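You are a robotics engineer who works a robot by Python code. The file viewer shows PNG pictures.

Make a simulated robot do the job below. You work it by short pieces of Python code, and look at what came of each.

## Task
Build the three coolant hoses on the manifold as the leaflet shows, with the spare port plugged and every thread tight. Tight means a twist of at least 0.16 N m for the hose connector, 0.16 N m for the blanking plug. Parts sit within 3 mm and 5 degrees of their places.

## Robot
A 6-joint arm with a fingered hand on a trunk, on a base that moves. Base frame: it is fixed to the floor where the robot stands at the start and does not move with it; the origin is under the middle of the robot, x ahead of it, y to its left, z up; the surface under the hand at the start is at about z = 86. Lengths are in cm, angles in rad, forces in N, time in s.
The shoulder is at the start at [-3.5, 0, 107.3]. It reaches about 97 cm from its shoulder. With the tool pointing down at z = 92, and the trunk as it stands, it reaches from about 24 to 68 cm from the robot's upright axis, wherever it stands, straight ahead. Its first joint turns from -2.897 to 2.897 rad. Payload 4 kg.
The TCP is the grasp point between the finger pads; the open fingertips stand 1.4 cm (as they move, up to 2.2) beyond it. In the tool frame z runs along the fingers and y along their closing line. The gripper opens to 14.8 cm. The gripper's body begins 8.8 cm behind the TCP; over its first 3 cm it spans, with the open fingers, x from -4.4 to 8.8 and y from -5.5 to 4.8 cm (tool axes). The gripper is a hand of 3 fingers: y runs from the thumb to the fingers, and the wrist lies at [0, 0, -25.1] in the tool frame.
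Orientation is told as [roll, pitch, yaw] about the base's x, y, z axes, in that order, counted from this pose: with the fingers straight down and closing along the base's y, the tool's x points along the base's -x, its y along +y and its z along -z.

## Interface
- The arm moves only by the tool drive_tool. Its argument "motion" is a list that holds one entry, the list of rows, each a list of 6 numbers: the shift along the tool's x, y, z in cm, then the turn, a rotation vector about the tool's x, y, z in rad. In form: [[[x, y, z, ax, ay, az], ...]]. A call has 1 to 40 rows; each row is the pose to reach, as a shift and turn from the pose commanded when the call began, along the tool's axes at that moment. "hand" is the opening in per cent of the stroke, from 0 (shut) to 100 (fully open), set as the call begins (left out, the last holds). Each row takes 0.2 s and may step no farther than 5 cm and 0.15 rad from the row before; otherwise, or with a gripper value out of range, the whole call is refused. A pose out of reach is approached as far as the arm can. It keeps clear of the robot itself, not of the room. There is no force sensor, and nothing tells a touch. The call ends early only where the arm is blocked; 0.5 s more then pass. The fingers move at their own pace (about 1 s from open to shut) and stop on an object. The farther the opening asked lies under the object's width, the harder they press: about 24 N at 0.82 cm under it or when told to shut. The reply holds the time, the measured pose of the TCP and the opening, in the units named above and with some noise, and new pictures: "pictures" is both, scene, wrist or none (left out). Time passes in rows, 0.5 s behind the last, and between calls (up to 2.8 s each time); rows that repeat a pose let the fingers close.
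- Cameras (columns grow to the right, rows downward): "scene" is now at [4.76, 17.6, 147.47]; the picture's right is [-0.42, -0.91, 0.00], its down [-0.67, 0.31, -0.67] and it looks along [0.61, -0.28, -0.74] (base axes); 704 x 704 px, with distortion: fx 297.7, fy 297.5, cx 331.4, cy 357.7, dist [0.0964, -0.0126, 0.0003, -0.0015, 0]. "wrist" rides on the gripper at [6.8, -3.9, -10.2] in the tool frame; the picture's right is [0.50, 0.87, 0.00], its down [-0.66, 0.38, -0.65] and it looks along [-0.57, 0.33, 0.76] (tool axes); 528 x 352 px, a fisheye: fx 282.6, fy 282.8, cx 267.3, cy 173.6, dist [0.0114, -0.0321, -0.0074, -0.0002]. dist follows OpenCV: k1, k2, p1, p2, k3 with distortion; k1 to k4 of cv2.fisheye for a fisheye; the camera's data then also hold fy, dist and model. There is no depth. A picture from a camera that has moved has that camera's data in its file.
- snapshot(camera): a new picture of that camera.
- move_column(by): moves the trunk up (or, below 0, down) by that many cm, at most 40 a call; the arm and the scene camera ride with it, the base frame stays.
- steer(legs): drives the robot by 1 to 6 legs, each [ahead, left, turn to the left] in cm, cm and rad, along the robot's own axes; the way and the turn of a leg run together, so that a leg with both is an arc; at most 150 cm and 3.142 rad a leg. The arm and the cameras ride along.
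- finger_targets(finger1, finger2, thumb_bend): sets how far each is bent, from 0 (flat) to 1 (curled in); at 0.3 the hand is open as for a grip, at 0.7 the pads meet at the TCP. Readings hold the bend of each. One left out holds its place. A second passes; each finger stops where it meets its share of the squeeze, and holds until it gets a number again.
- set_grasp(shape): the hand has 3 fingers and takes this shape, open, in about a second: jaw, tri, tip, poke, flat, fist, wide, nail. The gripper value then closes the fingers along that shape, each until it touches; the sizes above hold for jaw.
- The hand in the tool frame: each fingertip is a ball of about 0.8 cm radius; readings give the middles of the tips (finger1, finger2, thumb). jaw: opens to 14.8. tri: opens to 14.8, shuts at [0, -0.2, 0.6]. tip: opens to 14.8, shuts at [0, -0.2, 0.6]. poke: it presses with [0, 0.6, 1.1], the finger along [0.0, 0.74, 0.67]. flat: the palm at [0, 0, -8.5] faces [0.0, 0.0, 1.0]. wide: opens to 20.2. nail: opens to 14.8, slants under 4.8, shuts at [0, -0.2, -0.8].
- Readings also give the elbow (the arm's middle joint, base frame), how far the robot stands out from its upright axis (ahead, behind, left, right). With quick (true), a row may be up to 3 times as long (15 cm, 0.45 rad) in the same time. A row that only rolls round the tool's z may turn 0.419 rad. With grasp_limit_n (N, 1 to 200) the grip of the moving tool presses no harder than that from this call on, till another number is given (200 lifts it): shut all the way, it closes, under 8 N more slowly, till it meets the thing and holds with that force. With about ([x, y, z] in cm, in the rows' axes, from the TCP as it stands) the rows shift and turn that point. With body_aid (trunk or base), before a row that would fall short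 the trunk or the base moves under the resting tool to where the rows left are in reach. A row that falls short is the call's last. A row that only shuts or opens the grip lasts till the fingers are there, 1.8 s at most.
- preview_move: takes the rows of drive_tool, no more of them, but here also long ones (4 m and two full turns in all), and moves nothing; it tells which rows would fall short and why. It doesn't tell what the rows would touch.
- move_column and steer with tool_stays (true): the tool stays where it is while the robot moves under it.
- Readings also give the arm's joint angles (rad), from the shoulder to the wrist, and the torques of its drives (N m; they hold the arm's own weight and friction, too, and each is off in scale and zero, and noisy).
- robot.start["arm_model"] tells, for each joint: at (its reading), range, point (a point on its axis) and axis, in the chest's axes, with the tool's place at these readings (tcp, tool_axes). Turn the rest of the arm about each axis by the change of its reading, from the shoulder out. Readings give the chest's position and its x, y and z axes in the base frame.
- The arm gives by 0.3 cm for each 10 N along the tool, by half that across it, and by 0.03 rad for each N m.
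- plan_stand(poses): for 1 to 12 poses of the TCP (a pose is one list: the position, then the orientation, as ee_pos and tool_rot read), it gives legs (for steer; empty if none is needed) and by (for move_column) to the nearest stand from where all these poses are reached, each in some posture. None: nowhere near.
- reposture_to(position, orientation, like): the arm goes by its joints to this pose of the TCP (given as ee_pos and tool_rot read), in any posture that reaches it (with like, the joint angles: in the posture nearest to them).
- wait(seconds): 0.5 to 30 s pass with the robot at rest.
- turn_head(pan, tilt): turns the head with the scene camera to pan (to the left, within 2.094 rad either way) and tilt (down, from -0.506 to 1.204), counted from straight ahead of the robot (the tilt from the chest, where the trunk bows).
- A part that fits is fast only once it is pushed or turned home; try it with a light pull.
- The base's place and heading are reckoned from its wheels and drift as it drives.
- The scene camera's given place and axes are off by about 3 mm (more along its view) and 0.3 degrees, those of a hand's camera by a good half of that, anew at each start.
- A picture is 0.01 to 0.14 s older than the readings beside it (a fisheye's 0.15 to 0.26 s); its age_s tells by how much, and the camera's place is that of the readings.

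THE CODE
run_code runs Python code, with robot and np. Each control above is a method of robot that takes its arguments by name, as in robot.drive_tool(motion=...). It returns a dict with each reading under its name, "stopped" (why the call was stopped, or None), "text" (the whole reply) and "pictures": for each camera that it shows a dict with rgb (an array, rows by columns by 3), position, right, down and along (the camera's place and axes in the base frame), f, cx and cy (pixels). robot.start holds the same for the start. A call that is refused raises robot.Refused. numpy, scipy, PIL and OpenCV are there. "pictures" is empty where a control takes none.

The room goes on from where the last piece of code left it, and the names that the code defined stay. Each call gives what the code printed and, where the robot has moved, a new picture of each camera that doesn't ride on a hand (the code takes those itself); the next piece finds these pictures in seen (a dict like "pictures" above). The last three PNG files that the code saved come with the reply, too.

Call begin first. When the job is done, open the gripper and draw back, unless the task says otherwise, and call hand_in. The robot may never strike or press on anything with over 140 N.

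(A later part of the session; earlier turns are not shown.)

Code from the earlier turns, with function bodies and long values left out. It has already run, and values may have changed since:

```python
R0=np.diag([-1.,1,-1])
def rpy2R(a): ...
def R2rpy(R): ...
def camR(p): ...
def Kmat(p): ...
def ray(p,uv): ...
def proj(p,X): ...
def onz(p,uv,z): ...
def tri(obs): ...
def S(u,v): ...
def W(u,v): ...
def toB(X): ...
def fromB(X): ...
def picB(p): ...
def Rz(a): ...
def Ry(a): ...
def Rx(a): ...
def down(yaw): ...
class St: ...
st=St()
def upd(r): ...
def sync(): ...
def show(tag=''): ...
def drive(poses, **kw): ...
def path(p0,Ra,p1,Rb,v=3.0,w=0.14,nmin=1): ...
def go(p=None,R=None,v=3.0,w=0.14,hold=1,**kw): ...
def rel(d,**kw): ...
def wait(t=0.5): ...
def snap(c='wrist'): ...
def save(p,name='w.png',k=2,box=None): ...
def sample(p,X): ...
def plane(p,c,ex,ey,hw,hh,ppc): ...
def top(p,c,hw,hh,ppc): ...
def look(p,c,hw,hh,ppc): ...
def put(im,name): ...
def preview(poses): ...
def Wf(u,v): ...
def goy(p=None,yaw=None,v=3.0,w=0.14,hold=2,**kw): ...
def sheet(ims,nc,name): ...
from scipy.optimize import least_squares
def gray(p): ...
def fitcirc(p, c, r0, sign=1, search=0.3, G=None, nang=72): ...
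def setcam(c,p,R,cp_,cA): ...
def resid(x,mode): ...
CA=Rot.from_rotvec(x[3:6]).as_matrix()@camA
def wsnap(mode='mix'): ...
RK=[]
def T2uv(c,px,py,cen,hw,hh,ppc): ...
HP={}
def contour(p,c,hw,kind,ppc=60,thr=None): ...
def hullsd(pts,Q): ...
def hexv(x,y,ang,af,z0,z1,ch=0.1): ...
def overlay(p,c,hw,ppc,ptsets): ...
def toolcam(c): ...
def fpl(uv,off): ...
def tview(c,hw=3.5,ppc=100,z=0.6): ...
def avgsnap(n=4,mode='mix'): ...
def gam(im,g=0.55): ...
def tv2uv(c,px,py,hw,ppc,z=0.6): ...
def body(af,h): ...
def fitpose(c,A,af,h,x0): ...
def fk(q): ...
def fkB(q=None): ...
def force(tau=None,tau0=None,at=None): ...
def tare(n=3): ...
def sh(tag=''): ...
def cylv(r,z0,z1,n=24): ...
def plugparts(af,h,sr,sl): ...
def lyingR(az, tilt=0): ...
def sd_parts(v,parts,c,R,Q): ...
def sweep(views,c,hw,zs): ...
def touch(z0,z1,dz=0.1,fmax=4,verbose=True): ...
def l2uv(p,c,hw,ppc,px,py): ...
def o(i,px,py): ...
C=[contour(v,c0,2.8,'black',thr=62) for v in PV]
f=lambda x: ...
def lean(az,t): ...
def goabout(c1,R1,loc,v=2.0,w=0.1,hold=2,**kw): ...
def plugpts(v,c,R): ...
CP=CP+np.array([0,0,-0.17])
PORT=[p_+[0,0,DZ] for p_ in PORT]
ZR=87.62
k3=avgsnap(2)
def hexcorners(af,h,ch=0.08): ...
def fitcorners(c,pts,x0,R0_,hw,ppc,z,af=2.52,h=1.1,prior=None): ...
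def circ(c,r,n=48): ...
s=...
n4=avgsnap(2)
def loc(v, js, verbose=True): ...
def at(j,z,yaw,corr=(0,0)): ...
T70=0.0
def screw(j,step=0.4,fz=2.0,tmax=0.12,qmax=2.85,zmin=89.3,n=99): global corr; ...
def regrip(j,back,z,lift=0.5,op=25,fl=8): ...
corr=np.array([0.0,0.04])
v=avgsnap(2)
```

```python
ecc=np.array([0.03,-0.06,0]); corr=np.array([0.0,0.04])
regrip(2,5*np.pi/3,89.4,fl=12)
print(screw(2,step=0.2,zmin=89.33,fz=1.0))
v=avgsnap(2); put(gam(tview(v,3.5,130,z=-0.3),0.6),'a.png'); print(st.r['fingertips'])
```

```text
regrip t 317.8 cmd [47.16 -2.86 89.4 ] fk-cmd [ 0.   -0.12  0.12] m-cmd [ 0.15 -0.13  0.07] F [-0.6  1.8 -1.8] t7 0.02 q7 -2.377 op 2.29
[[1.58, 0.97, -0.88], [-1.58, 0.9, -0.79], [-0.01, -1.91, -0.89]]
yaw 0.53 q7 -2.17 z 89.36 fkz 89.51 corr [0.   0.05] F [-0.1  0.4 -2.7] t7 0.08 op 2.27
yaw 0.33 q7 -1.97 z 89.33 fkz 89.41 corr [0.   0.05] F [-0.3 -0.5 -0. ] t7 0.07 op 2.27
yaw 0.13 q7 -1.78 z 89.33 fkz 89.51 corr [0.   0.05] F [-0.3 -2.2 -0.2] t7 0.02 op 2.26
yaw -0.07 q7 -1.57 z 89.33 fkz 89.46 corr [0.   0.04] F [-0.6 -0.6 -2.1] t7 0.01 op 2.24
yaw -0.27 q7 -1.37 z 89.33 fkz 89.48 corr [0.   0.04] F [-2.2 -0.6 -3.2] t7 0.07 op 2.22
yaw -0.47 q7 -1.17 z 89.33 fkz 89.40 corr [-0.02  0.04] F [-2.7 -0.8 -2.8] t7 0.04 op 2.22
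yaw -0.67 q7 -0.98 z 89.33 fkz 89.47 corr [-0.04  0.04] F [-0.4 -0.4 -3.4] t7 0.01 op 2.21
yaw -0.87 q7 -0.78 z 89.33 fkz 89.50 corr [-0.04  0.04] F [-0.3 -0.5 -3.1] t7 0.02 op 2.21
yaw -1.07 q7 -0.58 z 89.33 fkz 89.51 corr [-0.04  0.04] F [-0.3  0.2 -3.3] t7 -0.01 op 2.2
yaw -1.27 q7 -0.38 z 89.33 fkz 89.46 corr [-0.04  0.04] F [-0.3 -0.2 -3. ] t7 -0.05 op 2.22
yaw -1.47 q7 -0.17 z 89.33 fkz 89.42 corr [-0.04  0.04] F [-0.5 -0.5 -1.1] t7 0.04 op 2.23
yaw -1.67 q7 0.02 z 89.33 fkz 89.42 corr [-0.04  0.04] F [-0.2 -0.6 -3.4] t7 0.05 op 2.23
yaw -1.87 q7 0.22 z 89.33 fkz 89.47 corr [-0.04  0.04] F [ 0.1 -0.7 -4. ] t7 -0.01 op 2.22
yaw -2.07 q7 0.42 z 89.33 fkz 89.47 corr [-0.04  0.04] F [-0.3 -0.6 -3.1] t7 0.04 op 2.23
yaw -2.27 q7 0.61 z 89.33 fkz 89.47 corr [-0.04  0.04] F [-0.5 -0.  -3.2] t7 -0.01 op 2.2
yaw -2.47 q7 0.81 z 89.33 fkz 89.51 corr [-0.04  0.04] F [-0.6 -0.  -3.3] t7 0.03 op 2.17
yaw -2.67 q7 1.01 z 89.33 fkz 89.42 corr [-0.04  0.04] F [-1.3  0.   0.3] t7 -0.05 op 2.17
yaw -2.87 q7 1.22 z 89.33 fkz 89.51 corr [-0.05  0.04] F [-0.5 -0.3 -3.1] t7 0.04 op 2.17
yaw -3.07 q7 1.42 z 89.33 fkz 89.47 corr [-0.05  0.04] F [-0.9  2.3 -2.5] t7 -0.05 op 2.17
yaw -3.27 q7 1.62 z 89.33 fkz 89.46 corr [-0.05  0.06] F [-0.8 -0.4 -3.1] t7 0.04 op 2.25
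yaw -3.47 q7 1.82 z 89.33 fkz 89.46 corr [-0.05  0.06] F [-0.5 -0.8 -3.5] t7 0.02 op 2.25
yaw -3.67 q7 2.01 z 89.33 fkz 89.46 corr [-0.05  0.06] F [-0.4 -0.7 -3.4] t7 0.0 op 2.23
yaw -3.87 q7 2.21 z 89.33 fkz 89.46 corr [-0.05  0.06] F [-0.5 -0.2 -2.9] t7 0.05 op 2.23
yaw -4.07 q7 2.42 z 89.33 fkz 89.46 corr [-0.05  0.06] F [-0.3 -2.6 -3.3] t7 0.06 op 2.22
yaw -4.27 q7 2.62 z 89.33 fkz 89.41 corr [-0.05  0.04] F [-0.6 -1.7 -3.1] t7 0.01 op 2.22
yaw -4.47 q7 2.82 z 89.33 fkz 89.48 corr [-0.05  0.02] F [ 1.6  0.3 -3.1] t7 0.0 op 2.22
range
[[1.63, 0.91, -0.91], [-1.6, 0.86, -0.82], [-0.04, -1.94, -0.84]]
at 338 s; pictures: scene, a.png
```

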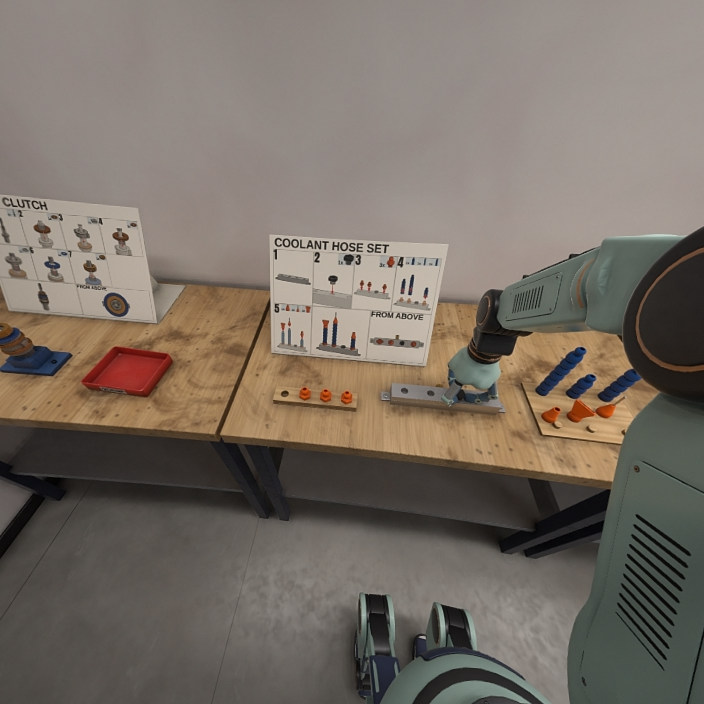

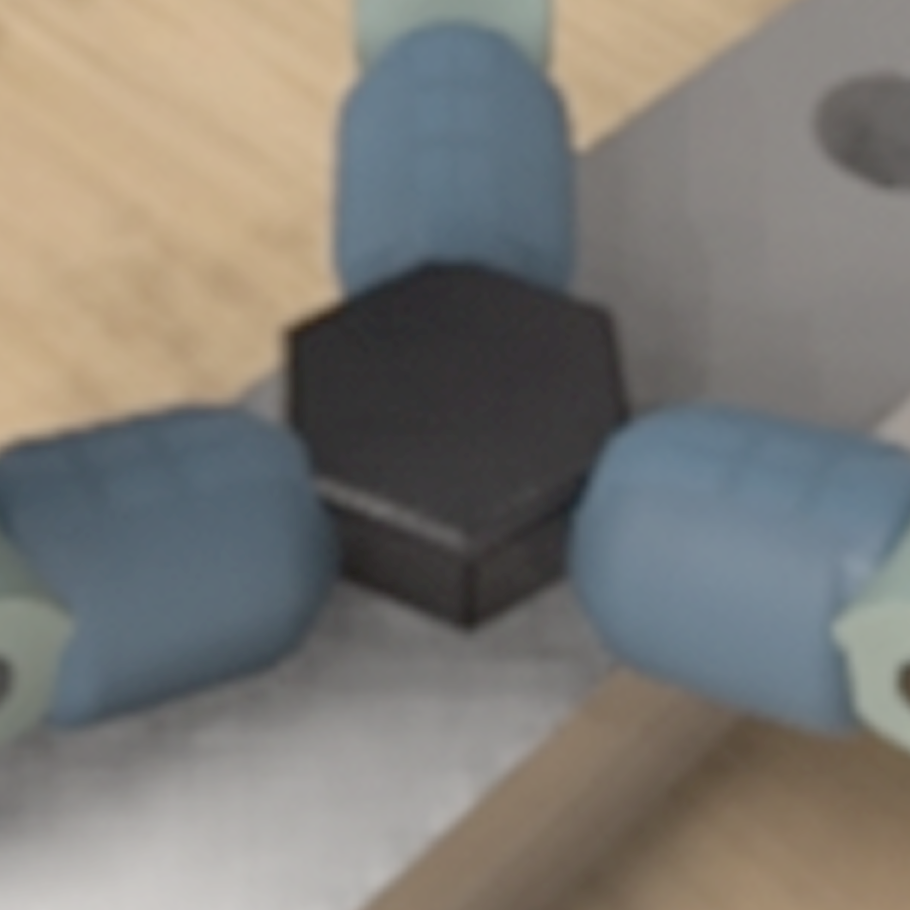

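```python
ecc=np.array([0.0,-0.04,0]); corr=np.array([-0.03,0.04])
regrip(2,5*np.pi/3,89.36,fl=12)
print(screw(2,step=0.2,zmin=89.3,fz=1.0))
v=avgsnap(2); put(gam(tview(v,3.5,130,z=-0.3),0.6),'a.png'); print(st.r['fingertips'])
```

```text
regrip t 347.2 cmd [47.12 -2.89 89.36] fk-cmd [-0.02  0.11  0.01] m-cmd [ 0.09  0.13 -0.11] F [-1.2  0.6 -3.2] t7 0.08 q7 -2.421 op 2.32
[[1.71, 0.87, -0.89], [-1.52, 1.0, -0.98], [0.05, -2.03, -0.91]]
yaw 0.57 q7 -2.21 z 89.32 fkz 89.41 corr [-0.04  0.04] F [ 0.   0.5 -1.7] t7 0.03 op 2.31
yaw 0.37 q7 -2.01 z 89.30 fkz 89.47 corr [-0.04  0.04] F [ 0.3 -0.1 -1.2] t7 0.01 op 2.31
yaw 0.17 q7 -1.82 z 89.30 fkz 89.37 corr [-0.04  0.04] F [-0.   1.3 -0.7] t7 0.1 op 2.31
yaw -0.03 q7 -1.62 z 89.30 fkz 89.42 corr [-0.04  0.05] F [ 0.1  0.5 -1.2] t7 -0.01 op 2.31
yaw -0.23 q7 -1.41 z 89.30 fkz 89.37 corr [-0.04  0.05] F [ 0.4 -0.4 -0.6] t7 0.06 op 2.31
yaw -0.43 q7 -1.22 z 89.30 fkz 89.37 corr [-0.04  0.05] F [ 0.5  0.5 -1. ] t7 0.04 op 2.31
yaw -0.63 q7 -1.02 z 89.30 fkz 89.35 corr [-0.04  0.05] F [ 2.5  0.1 -1. ] t7 0.07 op 2.29
yaw -0.83 q7 -0.81 z 89.30 fkz 89.37 corr [-0.02  0.05] F [ 0.7 -0.4 -0.7] t7 0.08 op 2.31
yaw -1.03 q7 -0.63 z 89.30 fkz 89.40 corr [-0.02  0.05] F [-0.   2.1 -3.1] t7 0.01 op 2.31
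yaw -1.23 q7 -0.42 z 89.30 fkz 89.38 corr [-0.02  0.07] F [ 0.3 -0.2 -1.5] t7 0.07 op 2.3
yaw -1.43 q7 -0.22 z 89.30 fkz 89.32 corr [-0.02  0.07] F [ 0.5 -0.6 -1. ] t7 0.1 op 2.33
yaw -1.63 q7 -0.02 z 89.30 fkz 89.32 corr [-0.02  0.07] F [-0.1 -1.5 -1.2] t7 0.08 op 2.3
yaw -1.83 q7 0.18 z 89.30 fkz 89.37 corr [-0.02  0.06] F [ 0.  -1.4 -1.8] t7 0.04 op 2.29
yaw -2.03 q7 0.38 z 89.30 fkz 89.37 corr [-0.02  0.04] F [-0.5 -0.9 -1.4] t7 0.04 op 2.31
yaw -2.23 q7 0.58 z 89.30 fkz 89.39 corr [-0.02  0.04] F [-0.5 -3.7 -1.1] t7 0.07 op 2.28
yaw -2.43 q7 0.78 z 89.30 fkz 89.44 corr [-0.02  0.01] F [-0.6 -4.  -0.8] t7 0.21 op 2.27
torque
[[1.7, 0.9, -0.86], [-1.48, 1.09, -0.92], [0.01, -1.93, -0.94]]
at 360 s; pictures: scene, a.png
```

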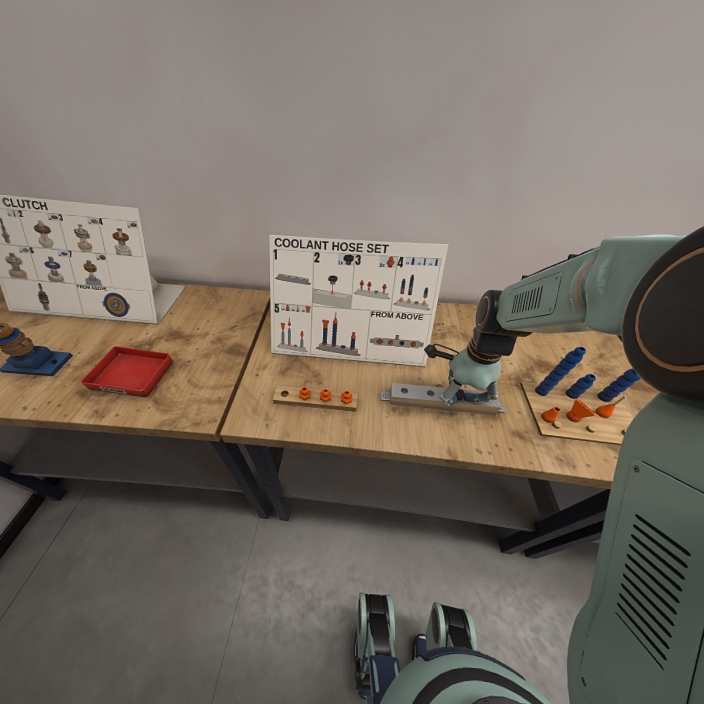

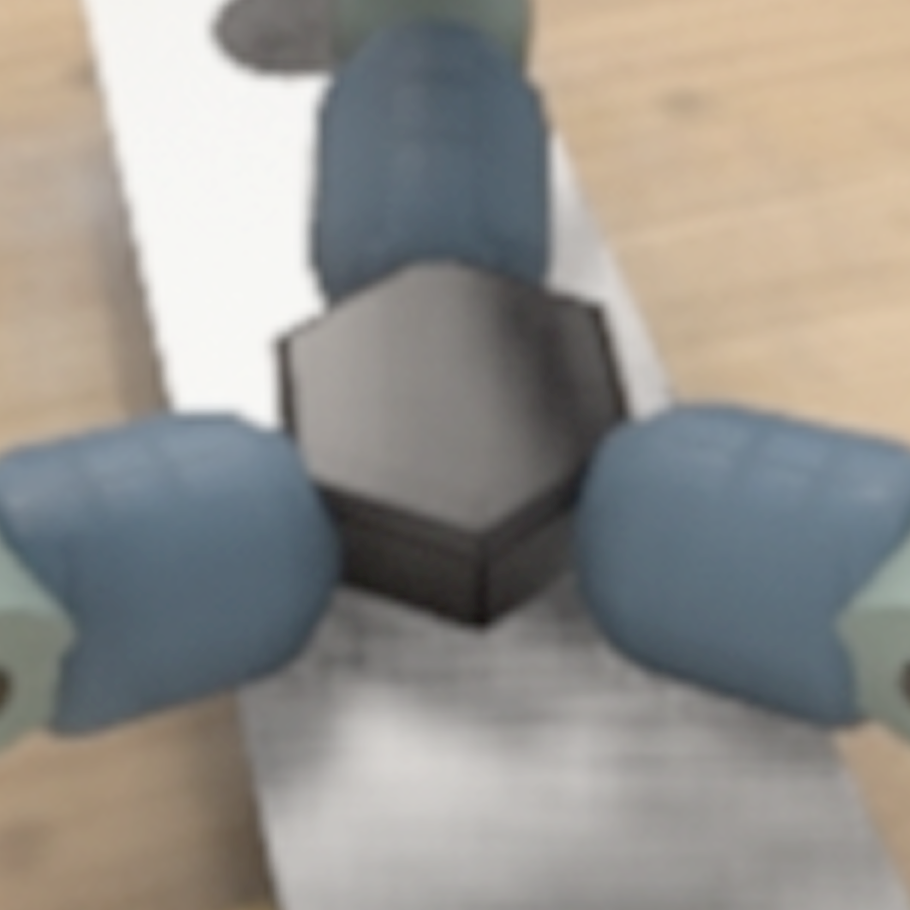

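```python
def t7(n=3):
    T=[st.tau[6]]
    for i in range(n-1): wait(0.5); T.append(st.tau[6])
    return np.mean(T)
def tighten(j,target=0.34,step=0.03,n=12):
    hist=[]
    for k in range(n):
        y=st.yaw-step; goy(at(j,st.cp[2],y,corr),y,hold=0); t=t7(3); hist.append(t)
        print('yaw %.3f q7 %.3f t7 %.3f'%(y,st.q[6],t),'F',force().round(1),'op',st.r['opening'],st.r['fingertips'])
        if t>target or st.q[6]>2.93: break
    return hist
print(t7(3)); v0=avgsnap(2)
corr=corr+[0,-0.03]
tighten(2,n=6)
v=avgsnap(2); sheet([gam(top(k,PORT[2]+[0,0,1.1],3,3,120),0.6) for k in(v0,v)],2,'a.png')
```

```text
0.22333333333333336
yaw -2.460 q7 0.812 t7 0.243 F [ 0.5 -1.5 -1.2] op 2.27 [[1.71, 0.89, -0.89], [-1.49, 1.03, -0.81], [0.01, -1.93, -0.94]]
yaw -2.490 q7 0.840 t7 0.250 F [ 0.3 -1.2 -1.4] op 2.28 [[1.61, 0.86, -0.92], [-1.49, 1.03, -0.81], [0.01, -1.93, -0.94]]
yaw -2.520 q7 0.866 t7 0.287 F [-0.1 -1.2 -1.6] op 2.28 [[1.61, 0.86, -0.92], [-1.49, 1.03, -0.81], [0.01, -1.93, -0.94]]
yaw -2.550 q7 0.901 t7 0.253 F [ 2.4 -0.9 -6.4] op 2.27 [[1.55, 0.98, -0.75], [-1.55, 0.89, -0.8], [0.01, -1.93, -0.94]]
yaw -2.580 q7 0.929 t7 0.297 F [ 2.4 -1.  -4.9] op 2.27 [[1.55, 0.98, -0.75], [-1.55, 0.89, -0.8], [0.01, -1.93, -0.94]]
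yaw -2.610 q7 0.949 t7 0.297 F [-0.7 -1.4 -4.2] op 2.28 [[1.55, 0.98, -0.75], [-1.55, 0.89, -0.8], [0.01, -1.93, -0.94]]
at 370 s; pictures: scene, a.png
```

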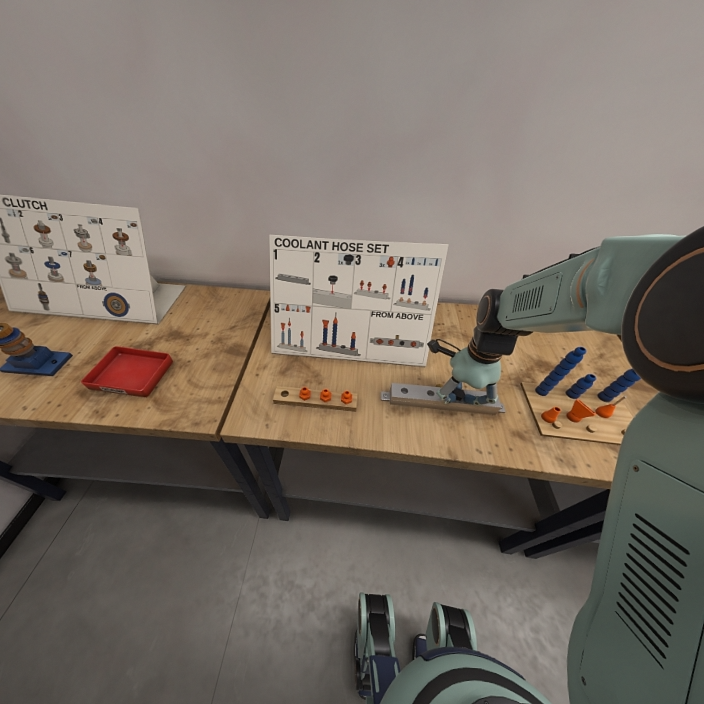

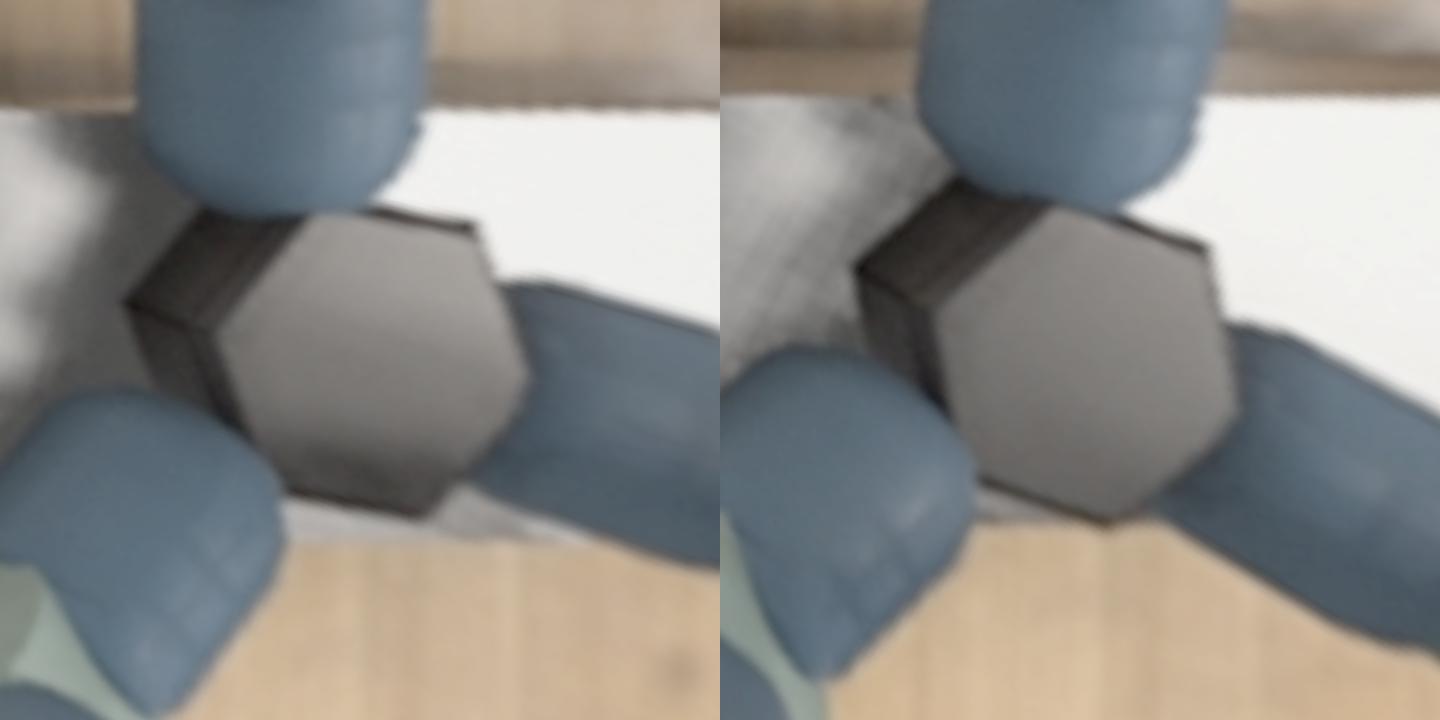

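```python
tighten(2,n=2,target=0.33)
goy(hand=25,hold=4); print('after release',t7(3))
goy(at(2,92,st.yaw,corr),v=1.0,hold=1)
B=[]
for k in range(6):
    goy(None,st.yaw-0.03,hold=0); B.append(t7(2))
print('free air baseline',np.round(B,3))
goy([47.2,-3,95],-2.09,hold=4); v=avgsnap(2)
c=contour(v,PORT[2]+[0,0,0.6],2.6,'black',thr=110)
put(overlay(v,PORT[2]+[0,0,0.6],4,100,[(proj(v,hexv(PORT[2][0],PORT[2][1],0.1,2.5,89.2,90.3)),(255,0,0))]),'a.png')
```

```text
yaw -2.640 q7 0.979 t7 0.290 F [-1.  -1.3 -4.2] op 2.28 [[1.55, 0.98, -0.75], [-1.55, 0.89, -0.8], [0.01, -1.93, -0.94]]
yaw -2.670 q7 1.012 t7 0.300 F [-1.  -1.1 -4.4] op 2.28 [[1.55, 0.98, -0.75], [-1.55, 0.89, -0.8], [0.01, -1.93, -0.94]]
after release 0.023333333333333334
free air baseline [ 0.    -0.01   0.005 -0.035  0.005 -0.005]
at 387 s; pictures: scene, a.png
```

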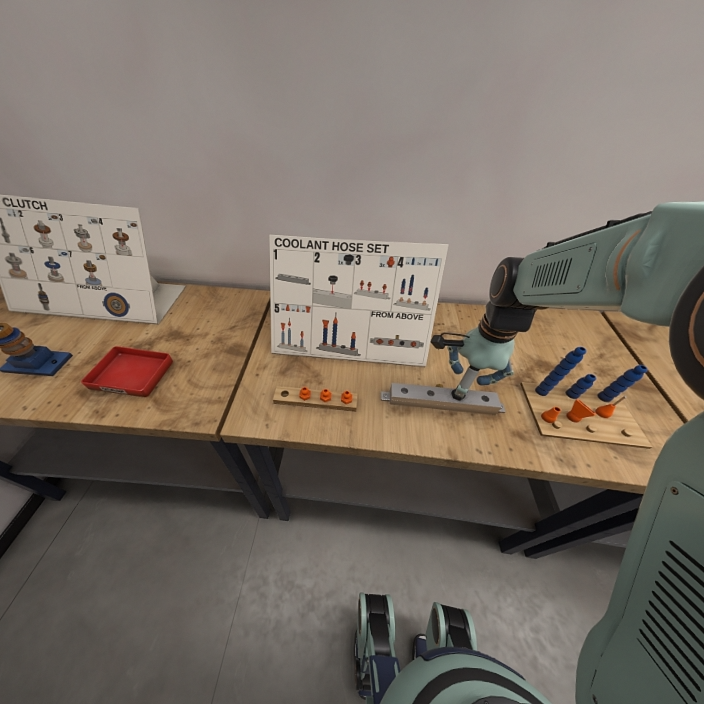

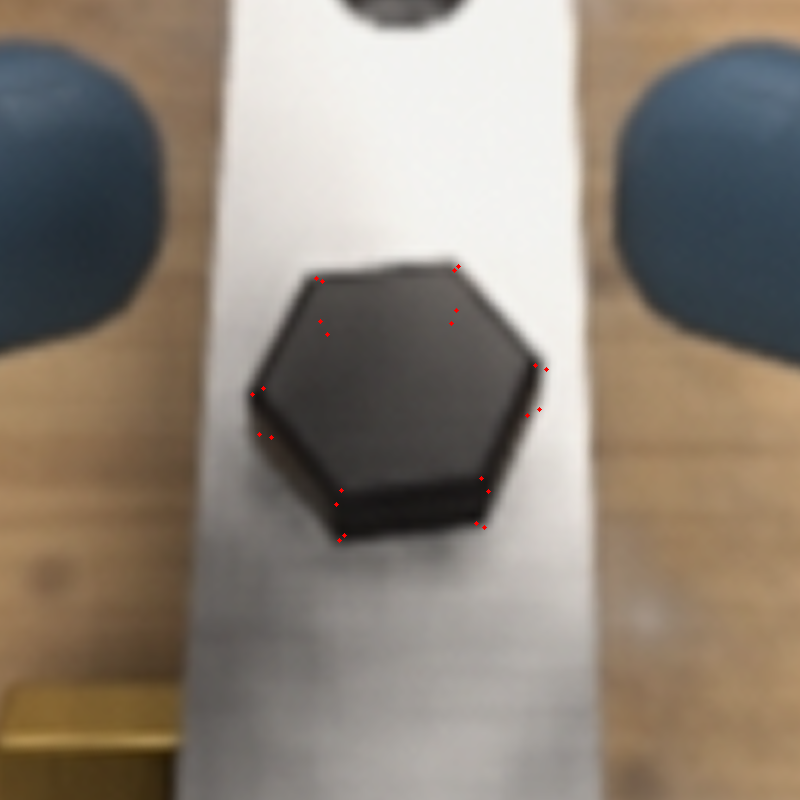

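```python
tc=toolcam(n4)
print('nail shape, gripping r=2.1', [fpl(p_,0.85).round(2) for p_ in [(352,119),(427,143)]])
tc=toolcam(HP[18]); print('jaw', [fpl(p_,0.85).round(2) for p_ in [(335,119),(395,149)]])
RK2=[setcam(c,c['cp'],c['R'],CP,CA) for c in RK]
def revpts(prof,n=24):
    a=np.arange(n)*2*np.pi/n; return np.vstack([np.c_[r*np.cos(a),r*np.sin(a),z+0*a] for r,z in prof])
def connparts(h,rb,zb,zt,af=2.5):
    zz=np.linspace(max(h,zb-rb*0.9),zt,10); prof=[(np.sqrt(max(rb**2-(z-zb)**2,0.01)),z) for z in zz]
    return [hexv(0,0,0,af,0,h,0.08),revpts(prof)]
VV=[(RK2[0],0),(RK2[0],1),(RK2[0],2),(RK2[1],0),(RK2[1],1),(RK2[2],0),(RK2[2],1),(RK2[3],0),(RK2[4],0),(RK2[5],0),(RK2[5],1)]
CN=[[44.40,32.60],[44.376,27.62],[44.352,22.62]]
C=[contour(v,[*CN[i],88.8],2.7,'orange',thr=0.33) for v,i in VV]
f=lambda x:np.concatenate([sd_parts(v,connparts(*x[6:11]),np.array([x[2*i],x[2*i+1],ZR]),np.eye(3),c) for (v,i),c in zip(VV,C)])
s=least_squares(f,np.r_[np.ravel(CN),1.05,0.88,2.1,2.75,2.5],loss='cauchy',f_scale=0.4); print(s.x,np.sqrt(np.mean(s.fun**2)))
xs=s.x
sheet([overlay(v,[*CN[i],88.8],2.4,80,[(c,(0,255,0))]+[(proj(v,P+[xs[2*i],xs[2*i+1],ZR]),(0,0,255)) for P in connparts(*xs[6:11])]) for (v,i),c in zip(VV,C)],4,'a.png')
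put(gam(look(k3,[44.4,32.6,89],3,3,150),0.8),'b.png')
```

```text
Traceback (most recent call last):
  File "code46", line 3, in <module>
    print('nail shape, gripping r=2.1', [fpl(p_,0.85).round(2) for p_ in [(352,119),(427,143)]])
                                         ~~~^^^^^^^^^
  File "code14", line 6, in fpl
    d=ray(tc,uv)[0]; t=(off-tc['position']@n)/(d@n); X=tc['position']+t*d; return np.array([X@e,X[2]])
                            ~~~~~~~~~~~~~~^~
numpy._core._exceptions._UFuncNoLoopError: ufunc 'matmul' did not contain a loop with signature matching types (dtype('float64'), dtype('<U10')) -> None
at 387 s; pictures: none, as the robot has not moved
```

```python
def fpl(tc,uv,off):
    e=np.array([np.cos(np.pi/6),np.sin(np.pi/6),0]); n=np.array([e[1],-e[0],0])
    d=ray(tc,uv)[0]; t=(off-tc['position']@n)/(d@n); X=tc['position']+t*d; return np.array([X@e,X[2]])
print('nail shape, gripping r=2.1', [fpl(toolcam(n4),p_,0.85).round(2) for p_ in [(352,119),(427,143)]])
print('jaw', [fpl(toolcam(HP[18]),p_,0.85).round(2) for p_ in [(335,119),(395,149)]])
RK2=[setcam(c,c['cp'],c['R'],CP,CA) for c in RK]
def revpts(prof,n=24):
    a=np.arange(n)*2*np.pi/n; return np.vstack([np.c_[r*np.cos(a),r*np.sin(a),z+0*a] for r,z in prof])
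def connparts(h,rb,zb,zt,af=2.5):
    zz=np.linspace(max(h,zb-rb*0.9),zt,10); prof=[(np.sqrt(max(rb**2-(z-zb)**2,0.01)),z) for z in zz]
    return [hexv(0,0,0,af,0,h,0.08),revpts(prof)]
VV=[(RK2[0],0),(RK2[0],1),(RK2[0],2),(RK2[1],0),(RK2[1],1),(RK2[2],0),(RK2[2],1),(RK2[3],0),(RK2[4],0),(RK2[5],0),(RK2[5],1)]
CN=[[44.40,32.60],[44.376,27.62],[44.352,22.62]]
C=[contour(v,[*CN[i],88.8],2.7,'orange',thr=0.33) for v,i in VV]
f=lambda x:np.concatenate([sd_parts(v,connparts(*x[6:11]),np.array([x[2*i],x[2*i+1],ZR]),np.eye(3),c) for (v,i),c in zip(VV,C)])
s=least_squares(f,np.r_[np.ravel(CN),1.05,0.88,2.1,2.75,2.5],loss='cauchy',f_scale=0.4); print(s.x,np.sqrt(np.mean(s.fun**2)))
xs=s.x
sheet([overlay(v,[*CN[i],88.8],2.4,80,[(c,(0,255,0))]+[(proj(v,P+[xs[2*i],xs[2*i+1],ZR]),(0,0,255)) for P in connparts(*xs[6:11])]) for (v,i),c in zip(VV,C)],4,'a.png')
put(gam(look(k3,[44.4,32.6,89],3,3,150),0.8),'b.png')
```

```text
nail shape, gripping r=2.1 [array([ 4.19, -1.37]), array([ 6.02, -4.18])]
jaw [array([ 3.58, -0.88]), array([ 5.03, -3.85])]
[44.427 32.591 44.398 27.608 44.257 22.639  1.317  0.915  1.953  3.027  2.4  ] 2.0280265268639495
at 387 s; pictures: a.png, b.png
```

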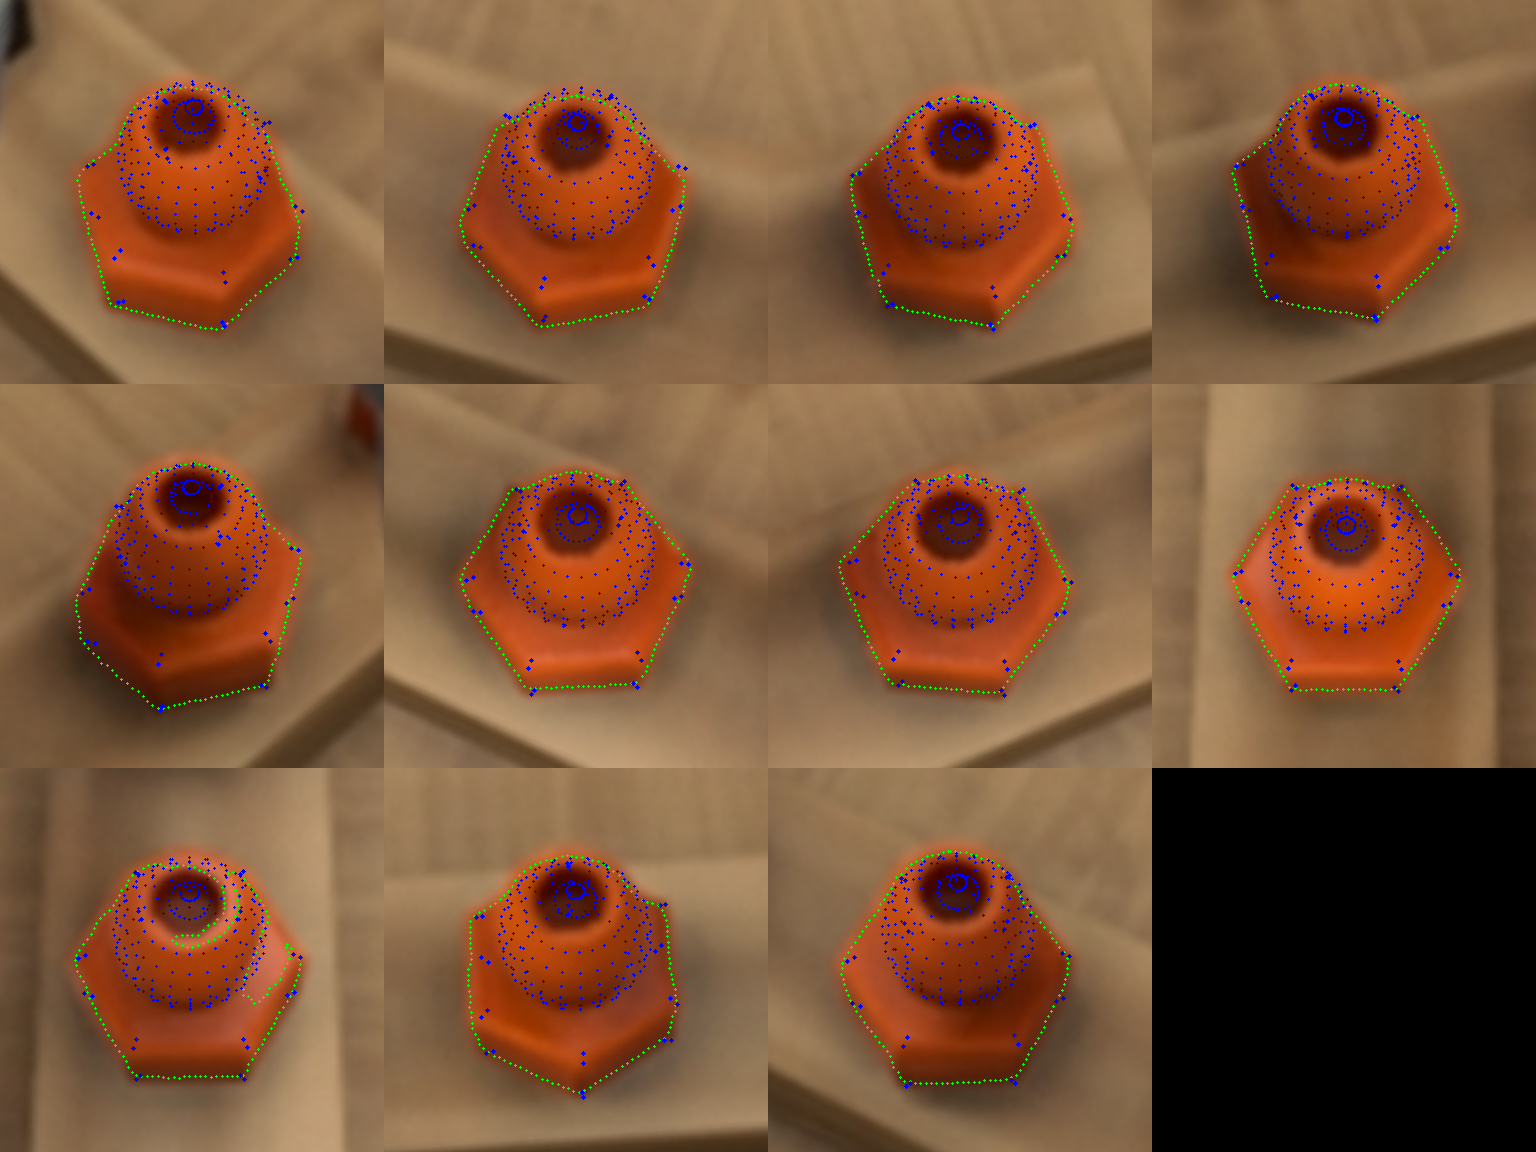

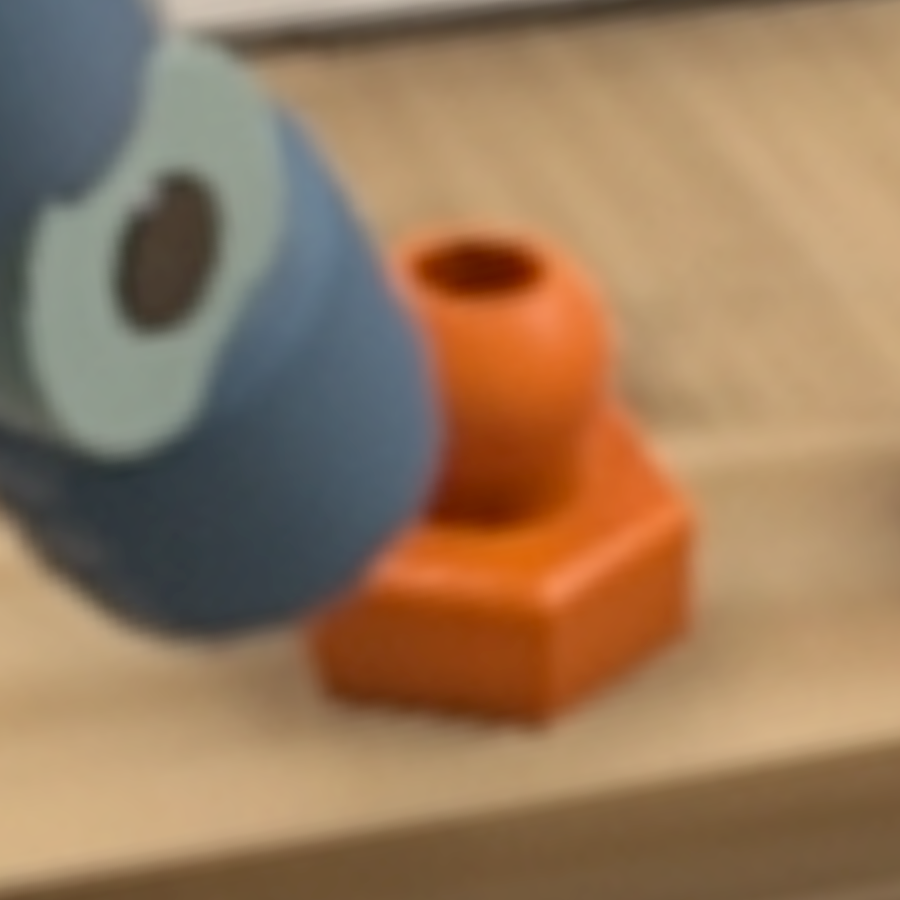

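```python
CN=[[44.41,32.60],[44.38,27.62],[44.35,22.62]]
def pickconn(i,yaw=1.42):
    goy([*st.cp[:2],96],hold=0,hand=26)
    goy([*CN[i],95],yaw,v=3,w=0.14,hold=0)
    goy([*CN[i],92],yaw,v=1.0,hold=3); v=avgsnap(2)
    c,r_,e=fitcirc(v,[*CN[i],ZR+2.77],0.42,search=0.2); print('seen',c,r_,e)
    xy=np.array(CN[i])*0.5+c[:2]*0.5 if np.linalg.norm(c[:2]-CN[i])<0.25 else np.array(CN[i])
    goy([*xy,89.0],v=0.8,hold=0)
    o_=touch(88.1,87.4,fmax=2.5); zc=o_[-1][0]+o_[-1][1]*0.03; print('contact z',zc)
    return xy,zc
xy,zc=pickconn(0)
goy([*xy,zc+0.13],hold=2); sh()
n0=avgsnap(2)
put(gam(tview(n0,4.5,100,z=-0.5),0.8),'a.png')
```

```text
seen [44.329 32.545 90.39 ] 0.4328749272365638 0.007203101528806314
   88.0 [ 0.1  0.  -0.4] 88.1 88.08
   87.9 [-0.  -0.1  0.3] 88.07 88.0
   87.8 [-0.1  0.   0.2] 87.9 87.93
   87.7 [-0.1 -0.1  1. ] 87.79 87.88
   87.6 [ 0.  -0.1  2.2] 87.79 87.73
   87.5 [ 0.5 -0.   4.6] 87.81 87.72
contact z 87.63811819671204
 t 401.4 cmd [44.37 32.57 87.77] fk-cmd [ 0.05 -0.03  0.1 ] m-cmd [ 0.11 -0.04  0.08] F [-0.3  0.3  0. ] t7 -0.01 q7 -2.302 op 3.84
at 401 s; pictures: scene, a.png
```

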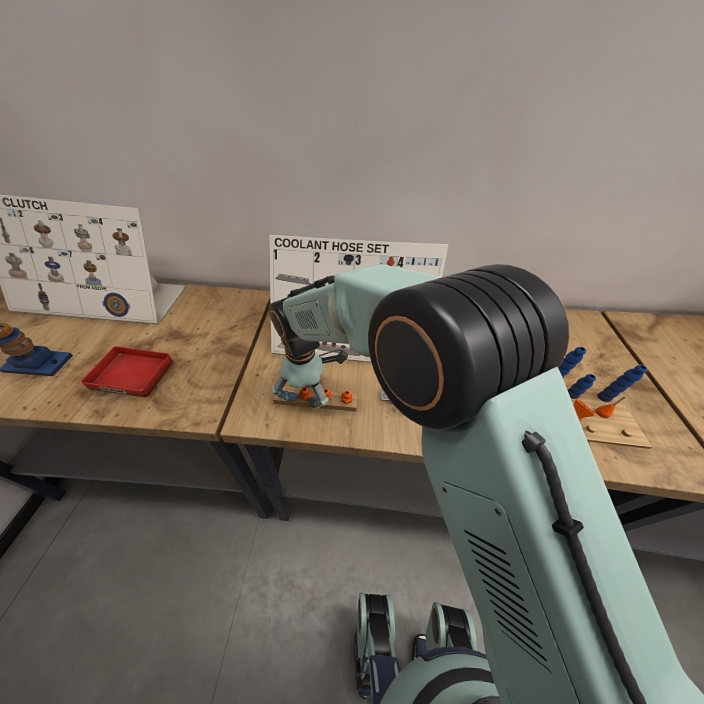

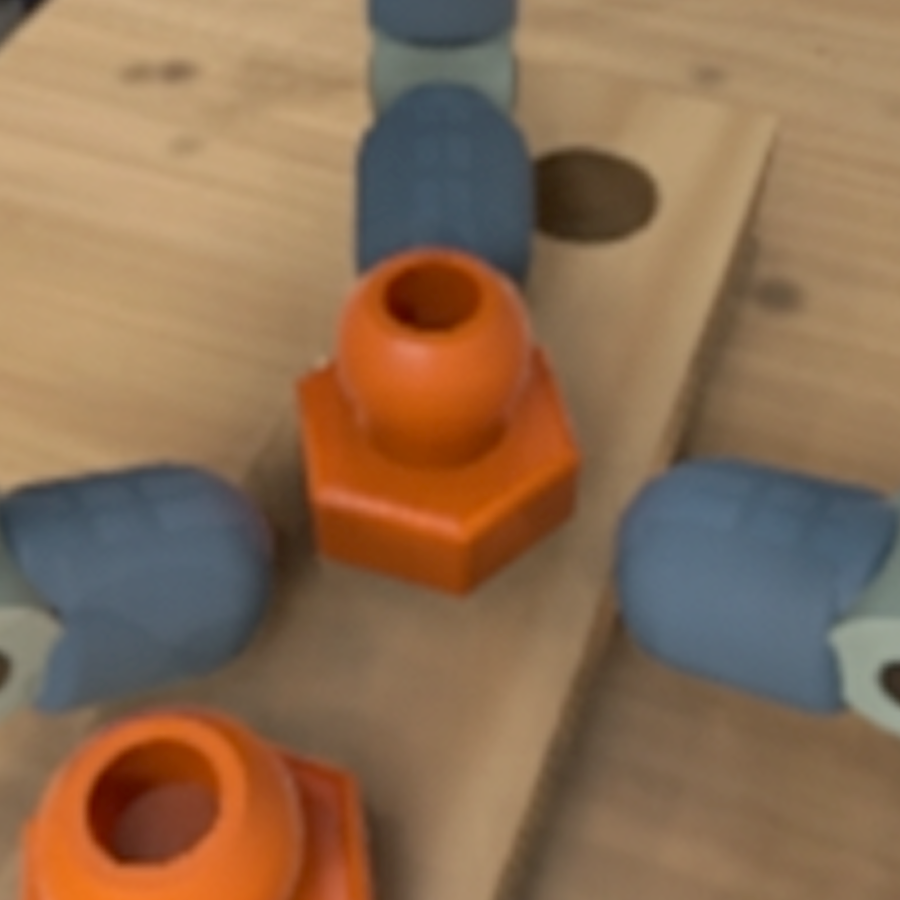

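```python
def closelift(xy):
    goy(hand=0,grasp_limit_n=6,hold=6); sh(); print(st.r['fingertips'])
    a=avgsnap(2); z0=st.cp[2]
    goy([*xy,z0+0.5],v=0.2,hold=1); sh()
    goy([*xy,z0+2.0],v=0.5,hold=3); sh(); print(st.r['fingertips'])
    b=avgsnap(2); wait(2); c=avgsnap(2)
    sheet([gam(tview(k,3,105,z=-0.8),0.8) for k in(a,b,c)],3,'a.png')
    zt=z0-(ZR+2.77)
    out=[]
    for k in (a,b,c):
        t=setcam(k,np.zeros(3),R0,CP,CA); cc,r_,e=fitcirc(t,[0,0,-zt],0.43,search=0.25); print('top hole in tool',(R0@cc).round(2),round(r_,3),round(e,3)); out.append(R0@cc)
    return out
o_=closelift(xy)
```

```text
t 403.8 cmd [44.37 32.57 87.77] fk-cmd [ 0.06 -0.03  0.1 ] m-cmd [ 0.1  -0.04  0.07] F [-0.6  0.1 -0.5] t7 0.03 q7 -2.302 op 2.37
[[1.62, 0.91, -0.91], [-1.58, 0.93, -0.95], [-0.04, -2.02, -0.87]]
 t 404.8 cmd [44.37 32.57 88.27] fk-cmd [ 0.12 -0.07  0.18] m-cmd [0.05 0.07 0.07] F [-0.2  0.3 -0.6] t7 -0.01 q7 -2.302 op 2.37
 t 406.1 cmd [44.37 32.57 89.77] fk-cmd [0.09 0.06 0.17] m-cmd [ 0.12 -0.1   0.11] F [0.1 0.1 0.4] t7 -0.03 q7 -2.304 op 2.37
[[1.62, 0.91, -0.91], [-1.58, 0.93, -0.95], [-0.04, -2.02, -0.87]]
top hole in tool [-0.05 -0.06 -2.62] 0.443 0.008
top hole in tool [-0.06 -0.06 -2.62] 0.442 0.007
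top hole in tool [-0.05 -0.06 -2.62] 0.442 0.008
at 408 s; pictures: scene, a.png
```

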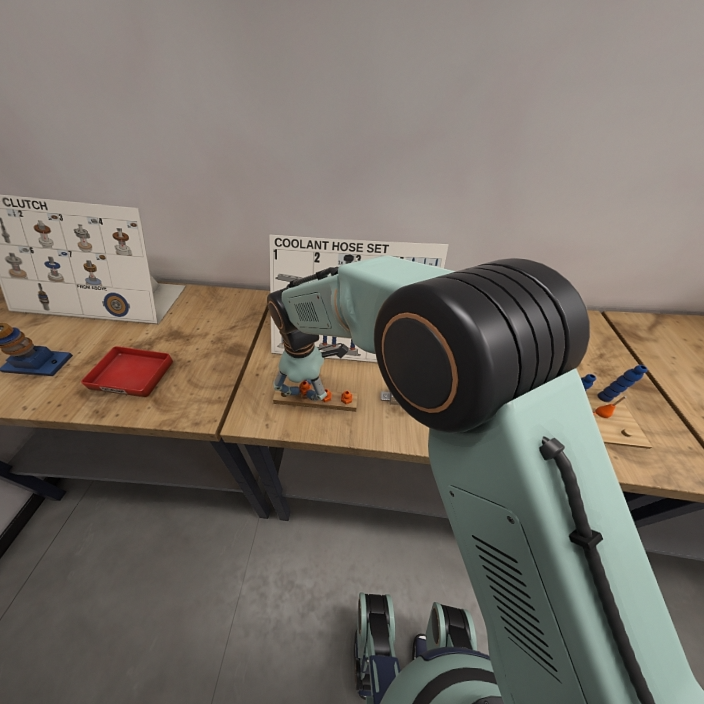

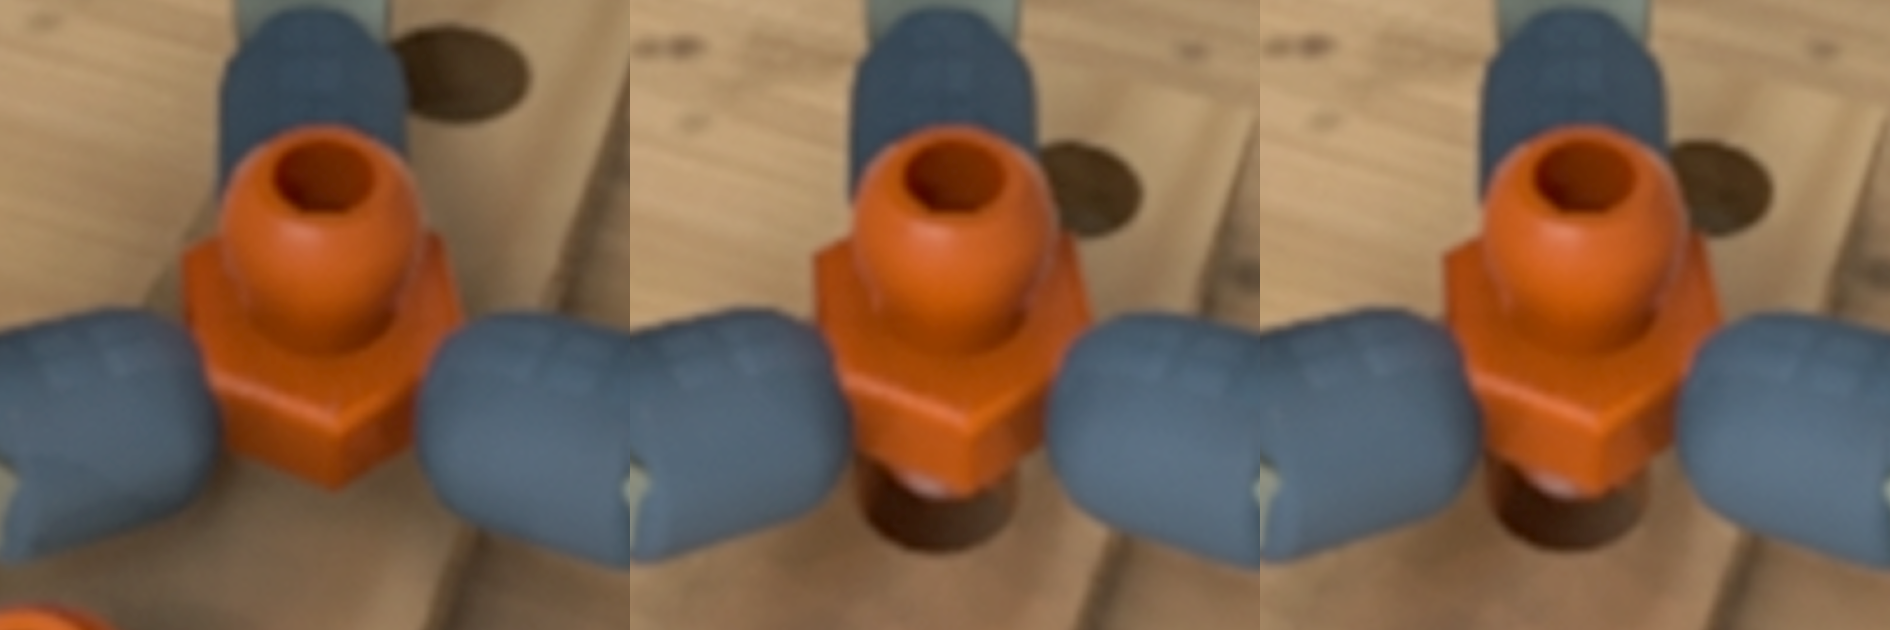

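```python
def insertconn(j,yaw,refs,zhexbottom=0.15):
    global corr
    goy([*st.cp[:2],95.5],v=1.5,hold=0)
    goy(at(j,95.5,yaw),yaw,v=2.5,hold=0)
    goy(at(j,93.0,yaw),yaw,v=0.8,hold=4)
    v=avgsnap(2); d=loc(v,refs); print('offset',d,'fk',(fkB()[0]-st.cp).round(2))
    corr=-d[:2] if d is not None and np.linalg.norm(d)<0.3 else np.zeros(2)
    put(gam(tview(v,4.5,100,z=1.0),0.7),'b.png')
    goy(at(j,91.0,yaw,corr),v=0.5,hold=0);goy(at(j,90.8,yaw,corr),v=0.2,hold=1); tare(2)
    for z in np.arange(90.6,89.35,-0.1):
        F=force(); corr=corr+np.clip(F[:2]*0.012,-0.04,0.04)*(np.abs(F[:2])>1.2)
        goy(at(j,z,yaw,corr),hold=1); sh()
        if force()[2]>2.5: break
    wait(0.5); v=avgsnap(2); put(gam(tview(v,4.5,100,z=-0.5),0.7),'a.png'); print(st.r['fingertips'])
ecc=np.array([-0.02,-0.06,0])
insertconn(0,1.35,[1])
```

```text
port 1 [-0.12 -0.03  0.  ] 0.854 0.006
offset [ 0.115  0.032 -0.   ] fk [0.03 0.05 0.12]
 t 416.6 cmd [47.05  9.   90.6 ] fk-cmd [0.08 0.06 0.15] m-cmd [ 0.05  0.1  -0.05] F [-0.1 -0.   0.1] t7 0.01 q7 -2.71 op 2.33
 t 417.1 cmd [47.05  9.   90.5 ] fk-cmd [0.   0.05 0.09] m-cmd [0.04 0.04 0.  ] F [-0.2  0.2  0.2] t7 0.0 q7 -2.71 op 2.33
 t 417.7 cmd [47.05  9.   90.4 ] fk-cmd [0.02 0.06 0.09] m-cmd [ 0.05 -0.09  0.03] F [-0.3  0.1  0. ] t7 -0.02 q7 -2.71 op 2.33
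 t 418.2 cmd [47.05  9.   90.3 ] fk-cmd [0.04 0.06 0.19] m-cmd [ 0.06 -0.08  0.13] F [-0.2  0.3  0.6] t7 0.01 q7 -2.71 op 2.33
 t 418.8 cmd [47.05  9.   90.2 ] fk-cmd [ 0.   -0.05  0.19] m-cmd [ 0.12 -0.06  0.04] F [-0.1  0.8  1.5] t7 0.06 q7 -2.712 op 2.42
 t 419.2 cmd [47.05  9.   90.1 ] fk-cmd [ 0.02 -0.04  0.18] m-cmd [0.06 0.03 0.08] F [-0.3  0.1  0.9] t7 -0.05 q7 -2.71 op 2.38
 t 419.9 cmd [47.05  9.   90.  ] fk-cmd [ 0.19 -0.01  0.19] m-cmd [0.15 0.02 0.08] F [-0.5  0.1  0.3] t7 -0.02 q7 -2.71 op 2.36
 t 420.4 cmd [47.05  9.   89.9 ] fk-cmd [ 0.1  -0.02  0.18] m-cmd [ 0.13 -0.01  0.06] F [-0.8  0.8  0.2] t7 0.02 q7 -2.71 op 2.32
 t 420.9 cmd [47.05  9.   89.8 ] fk-cmd [ 0.07 -0.01  0.13] m-cmd [0.18 0.11 0.13] F [-0.2  0.4 -0. ] t7 -0.01 q7 -2.71 op 2.32
 t 421.4 cmd [47.05  9.   89.7 ] fk-cmd [-0.02  0.08  0.14] m-cmd [-0.03  0.09  0.06] F [1.3 1.  0.9] t7 -0.02 q7 -2.71 op 2.28
 t 421.9 cmd [47.07  9.   89.6 ] fk-cmd [-0.02 -0.02  0.17] m-cmd [-0.05  0.07  0.14] F [0.  2.8 2.6] t7 0.06 q7 -2.712 op 2.28
[[1.55, 0.87, -0.79], [-1.65, 0.84, -0.74], [-0.02, -2.05, -0.91]]
at 422 s; pictures: scene, b.png, a.png
```

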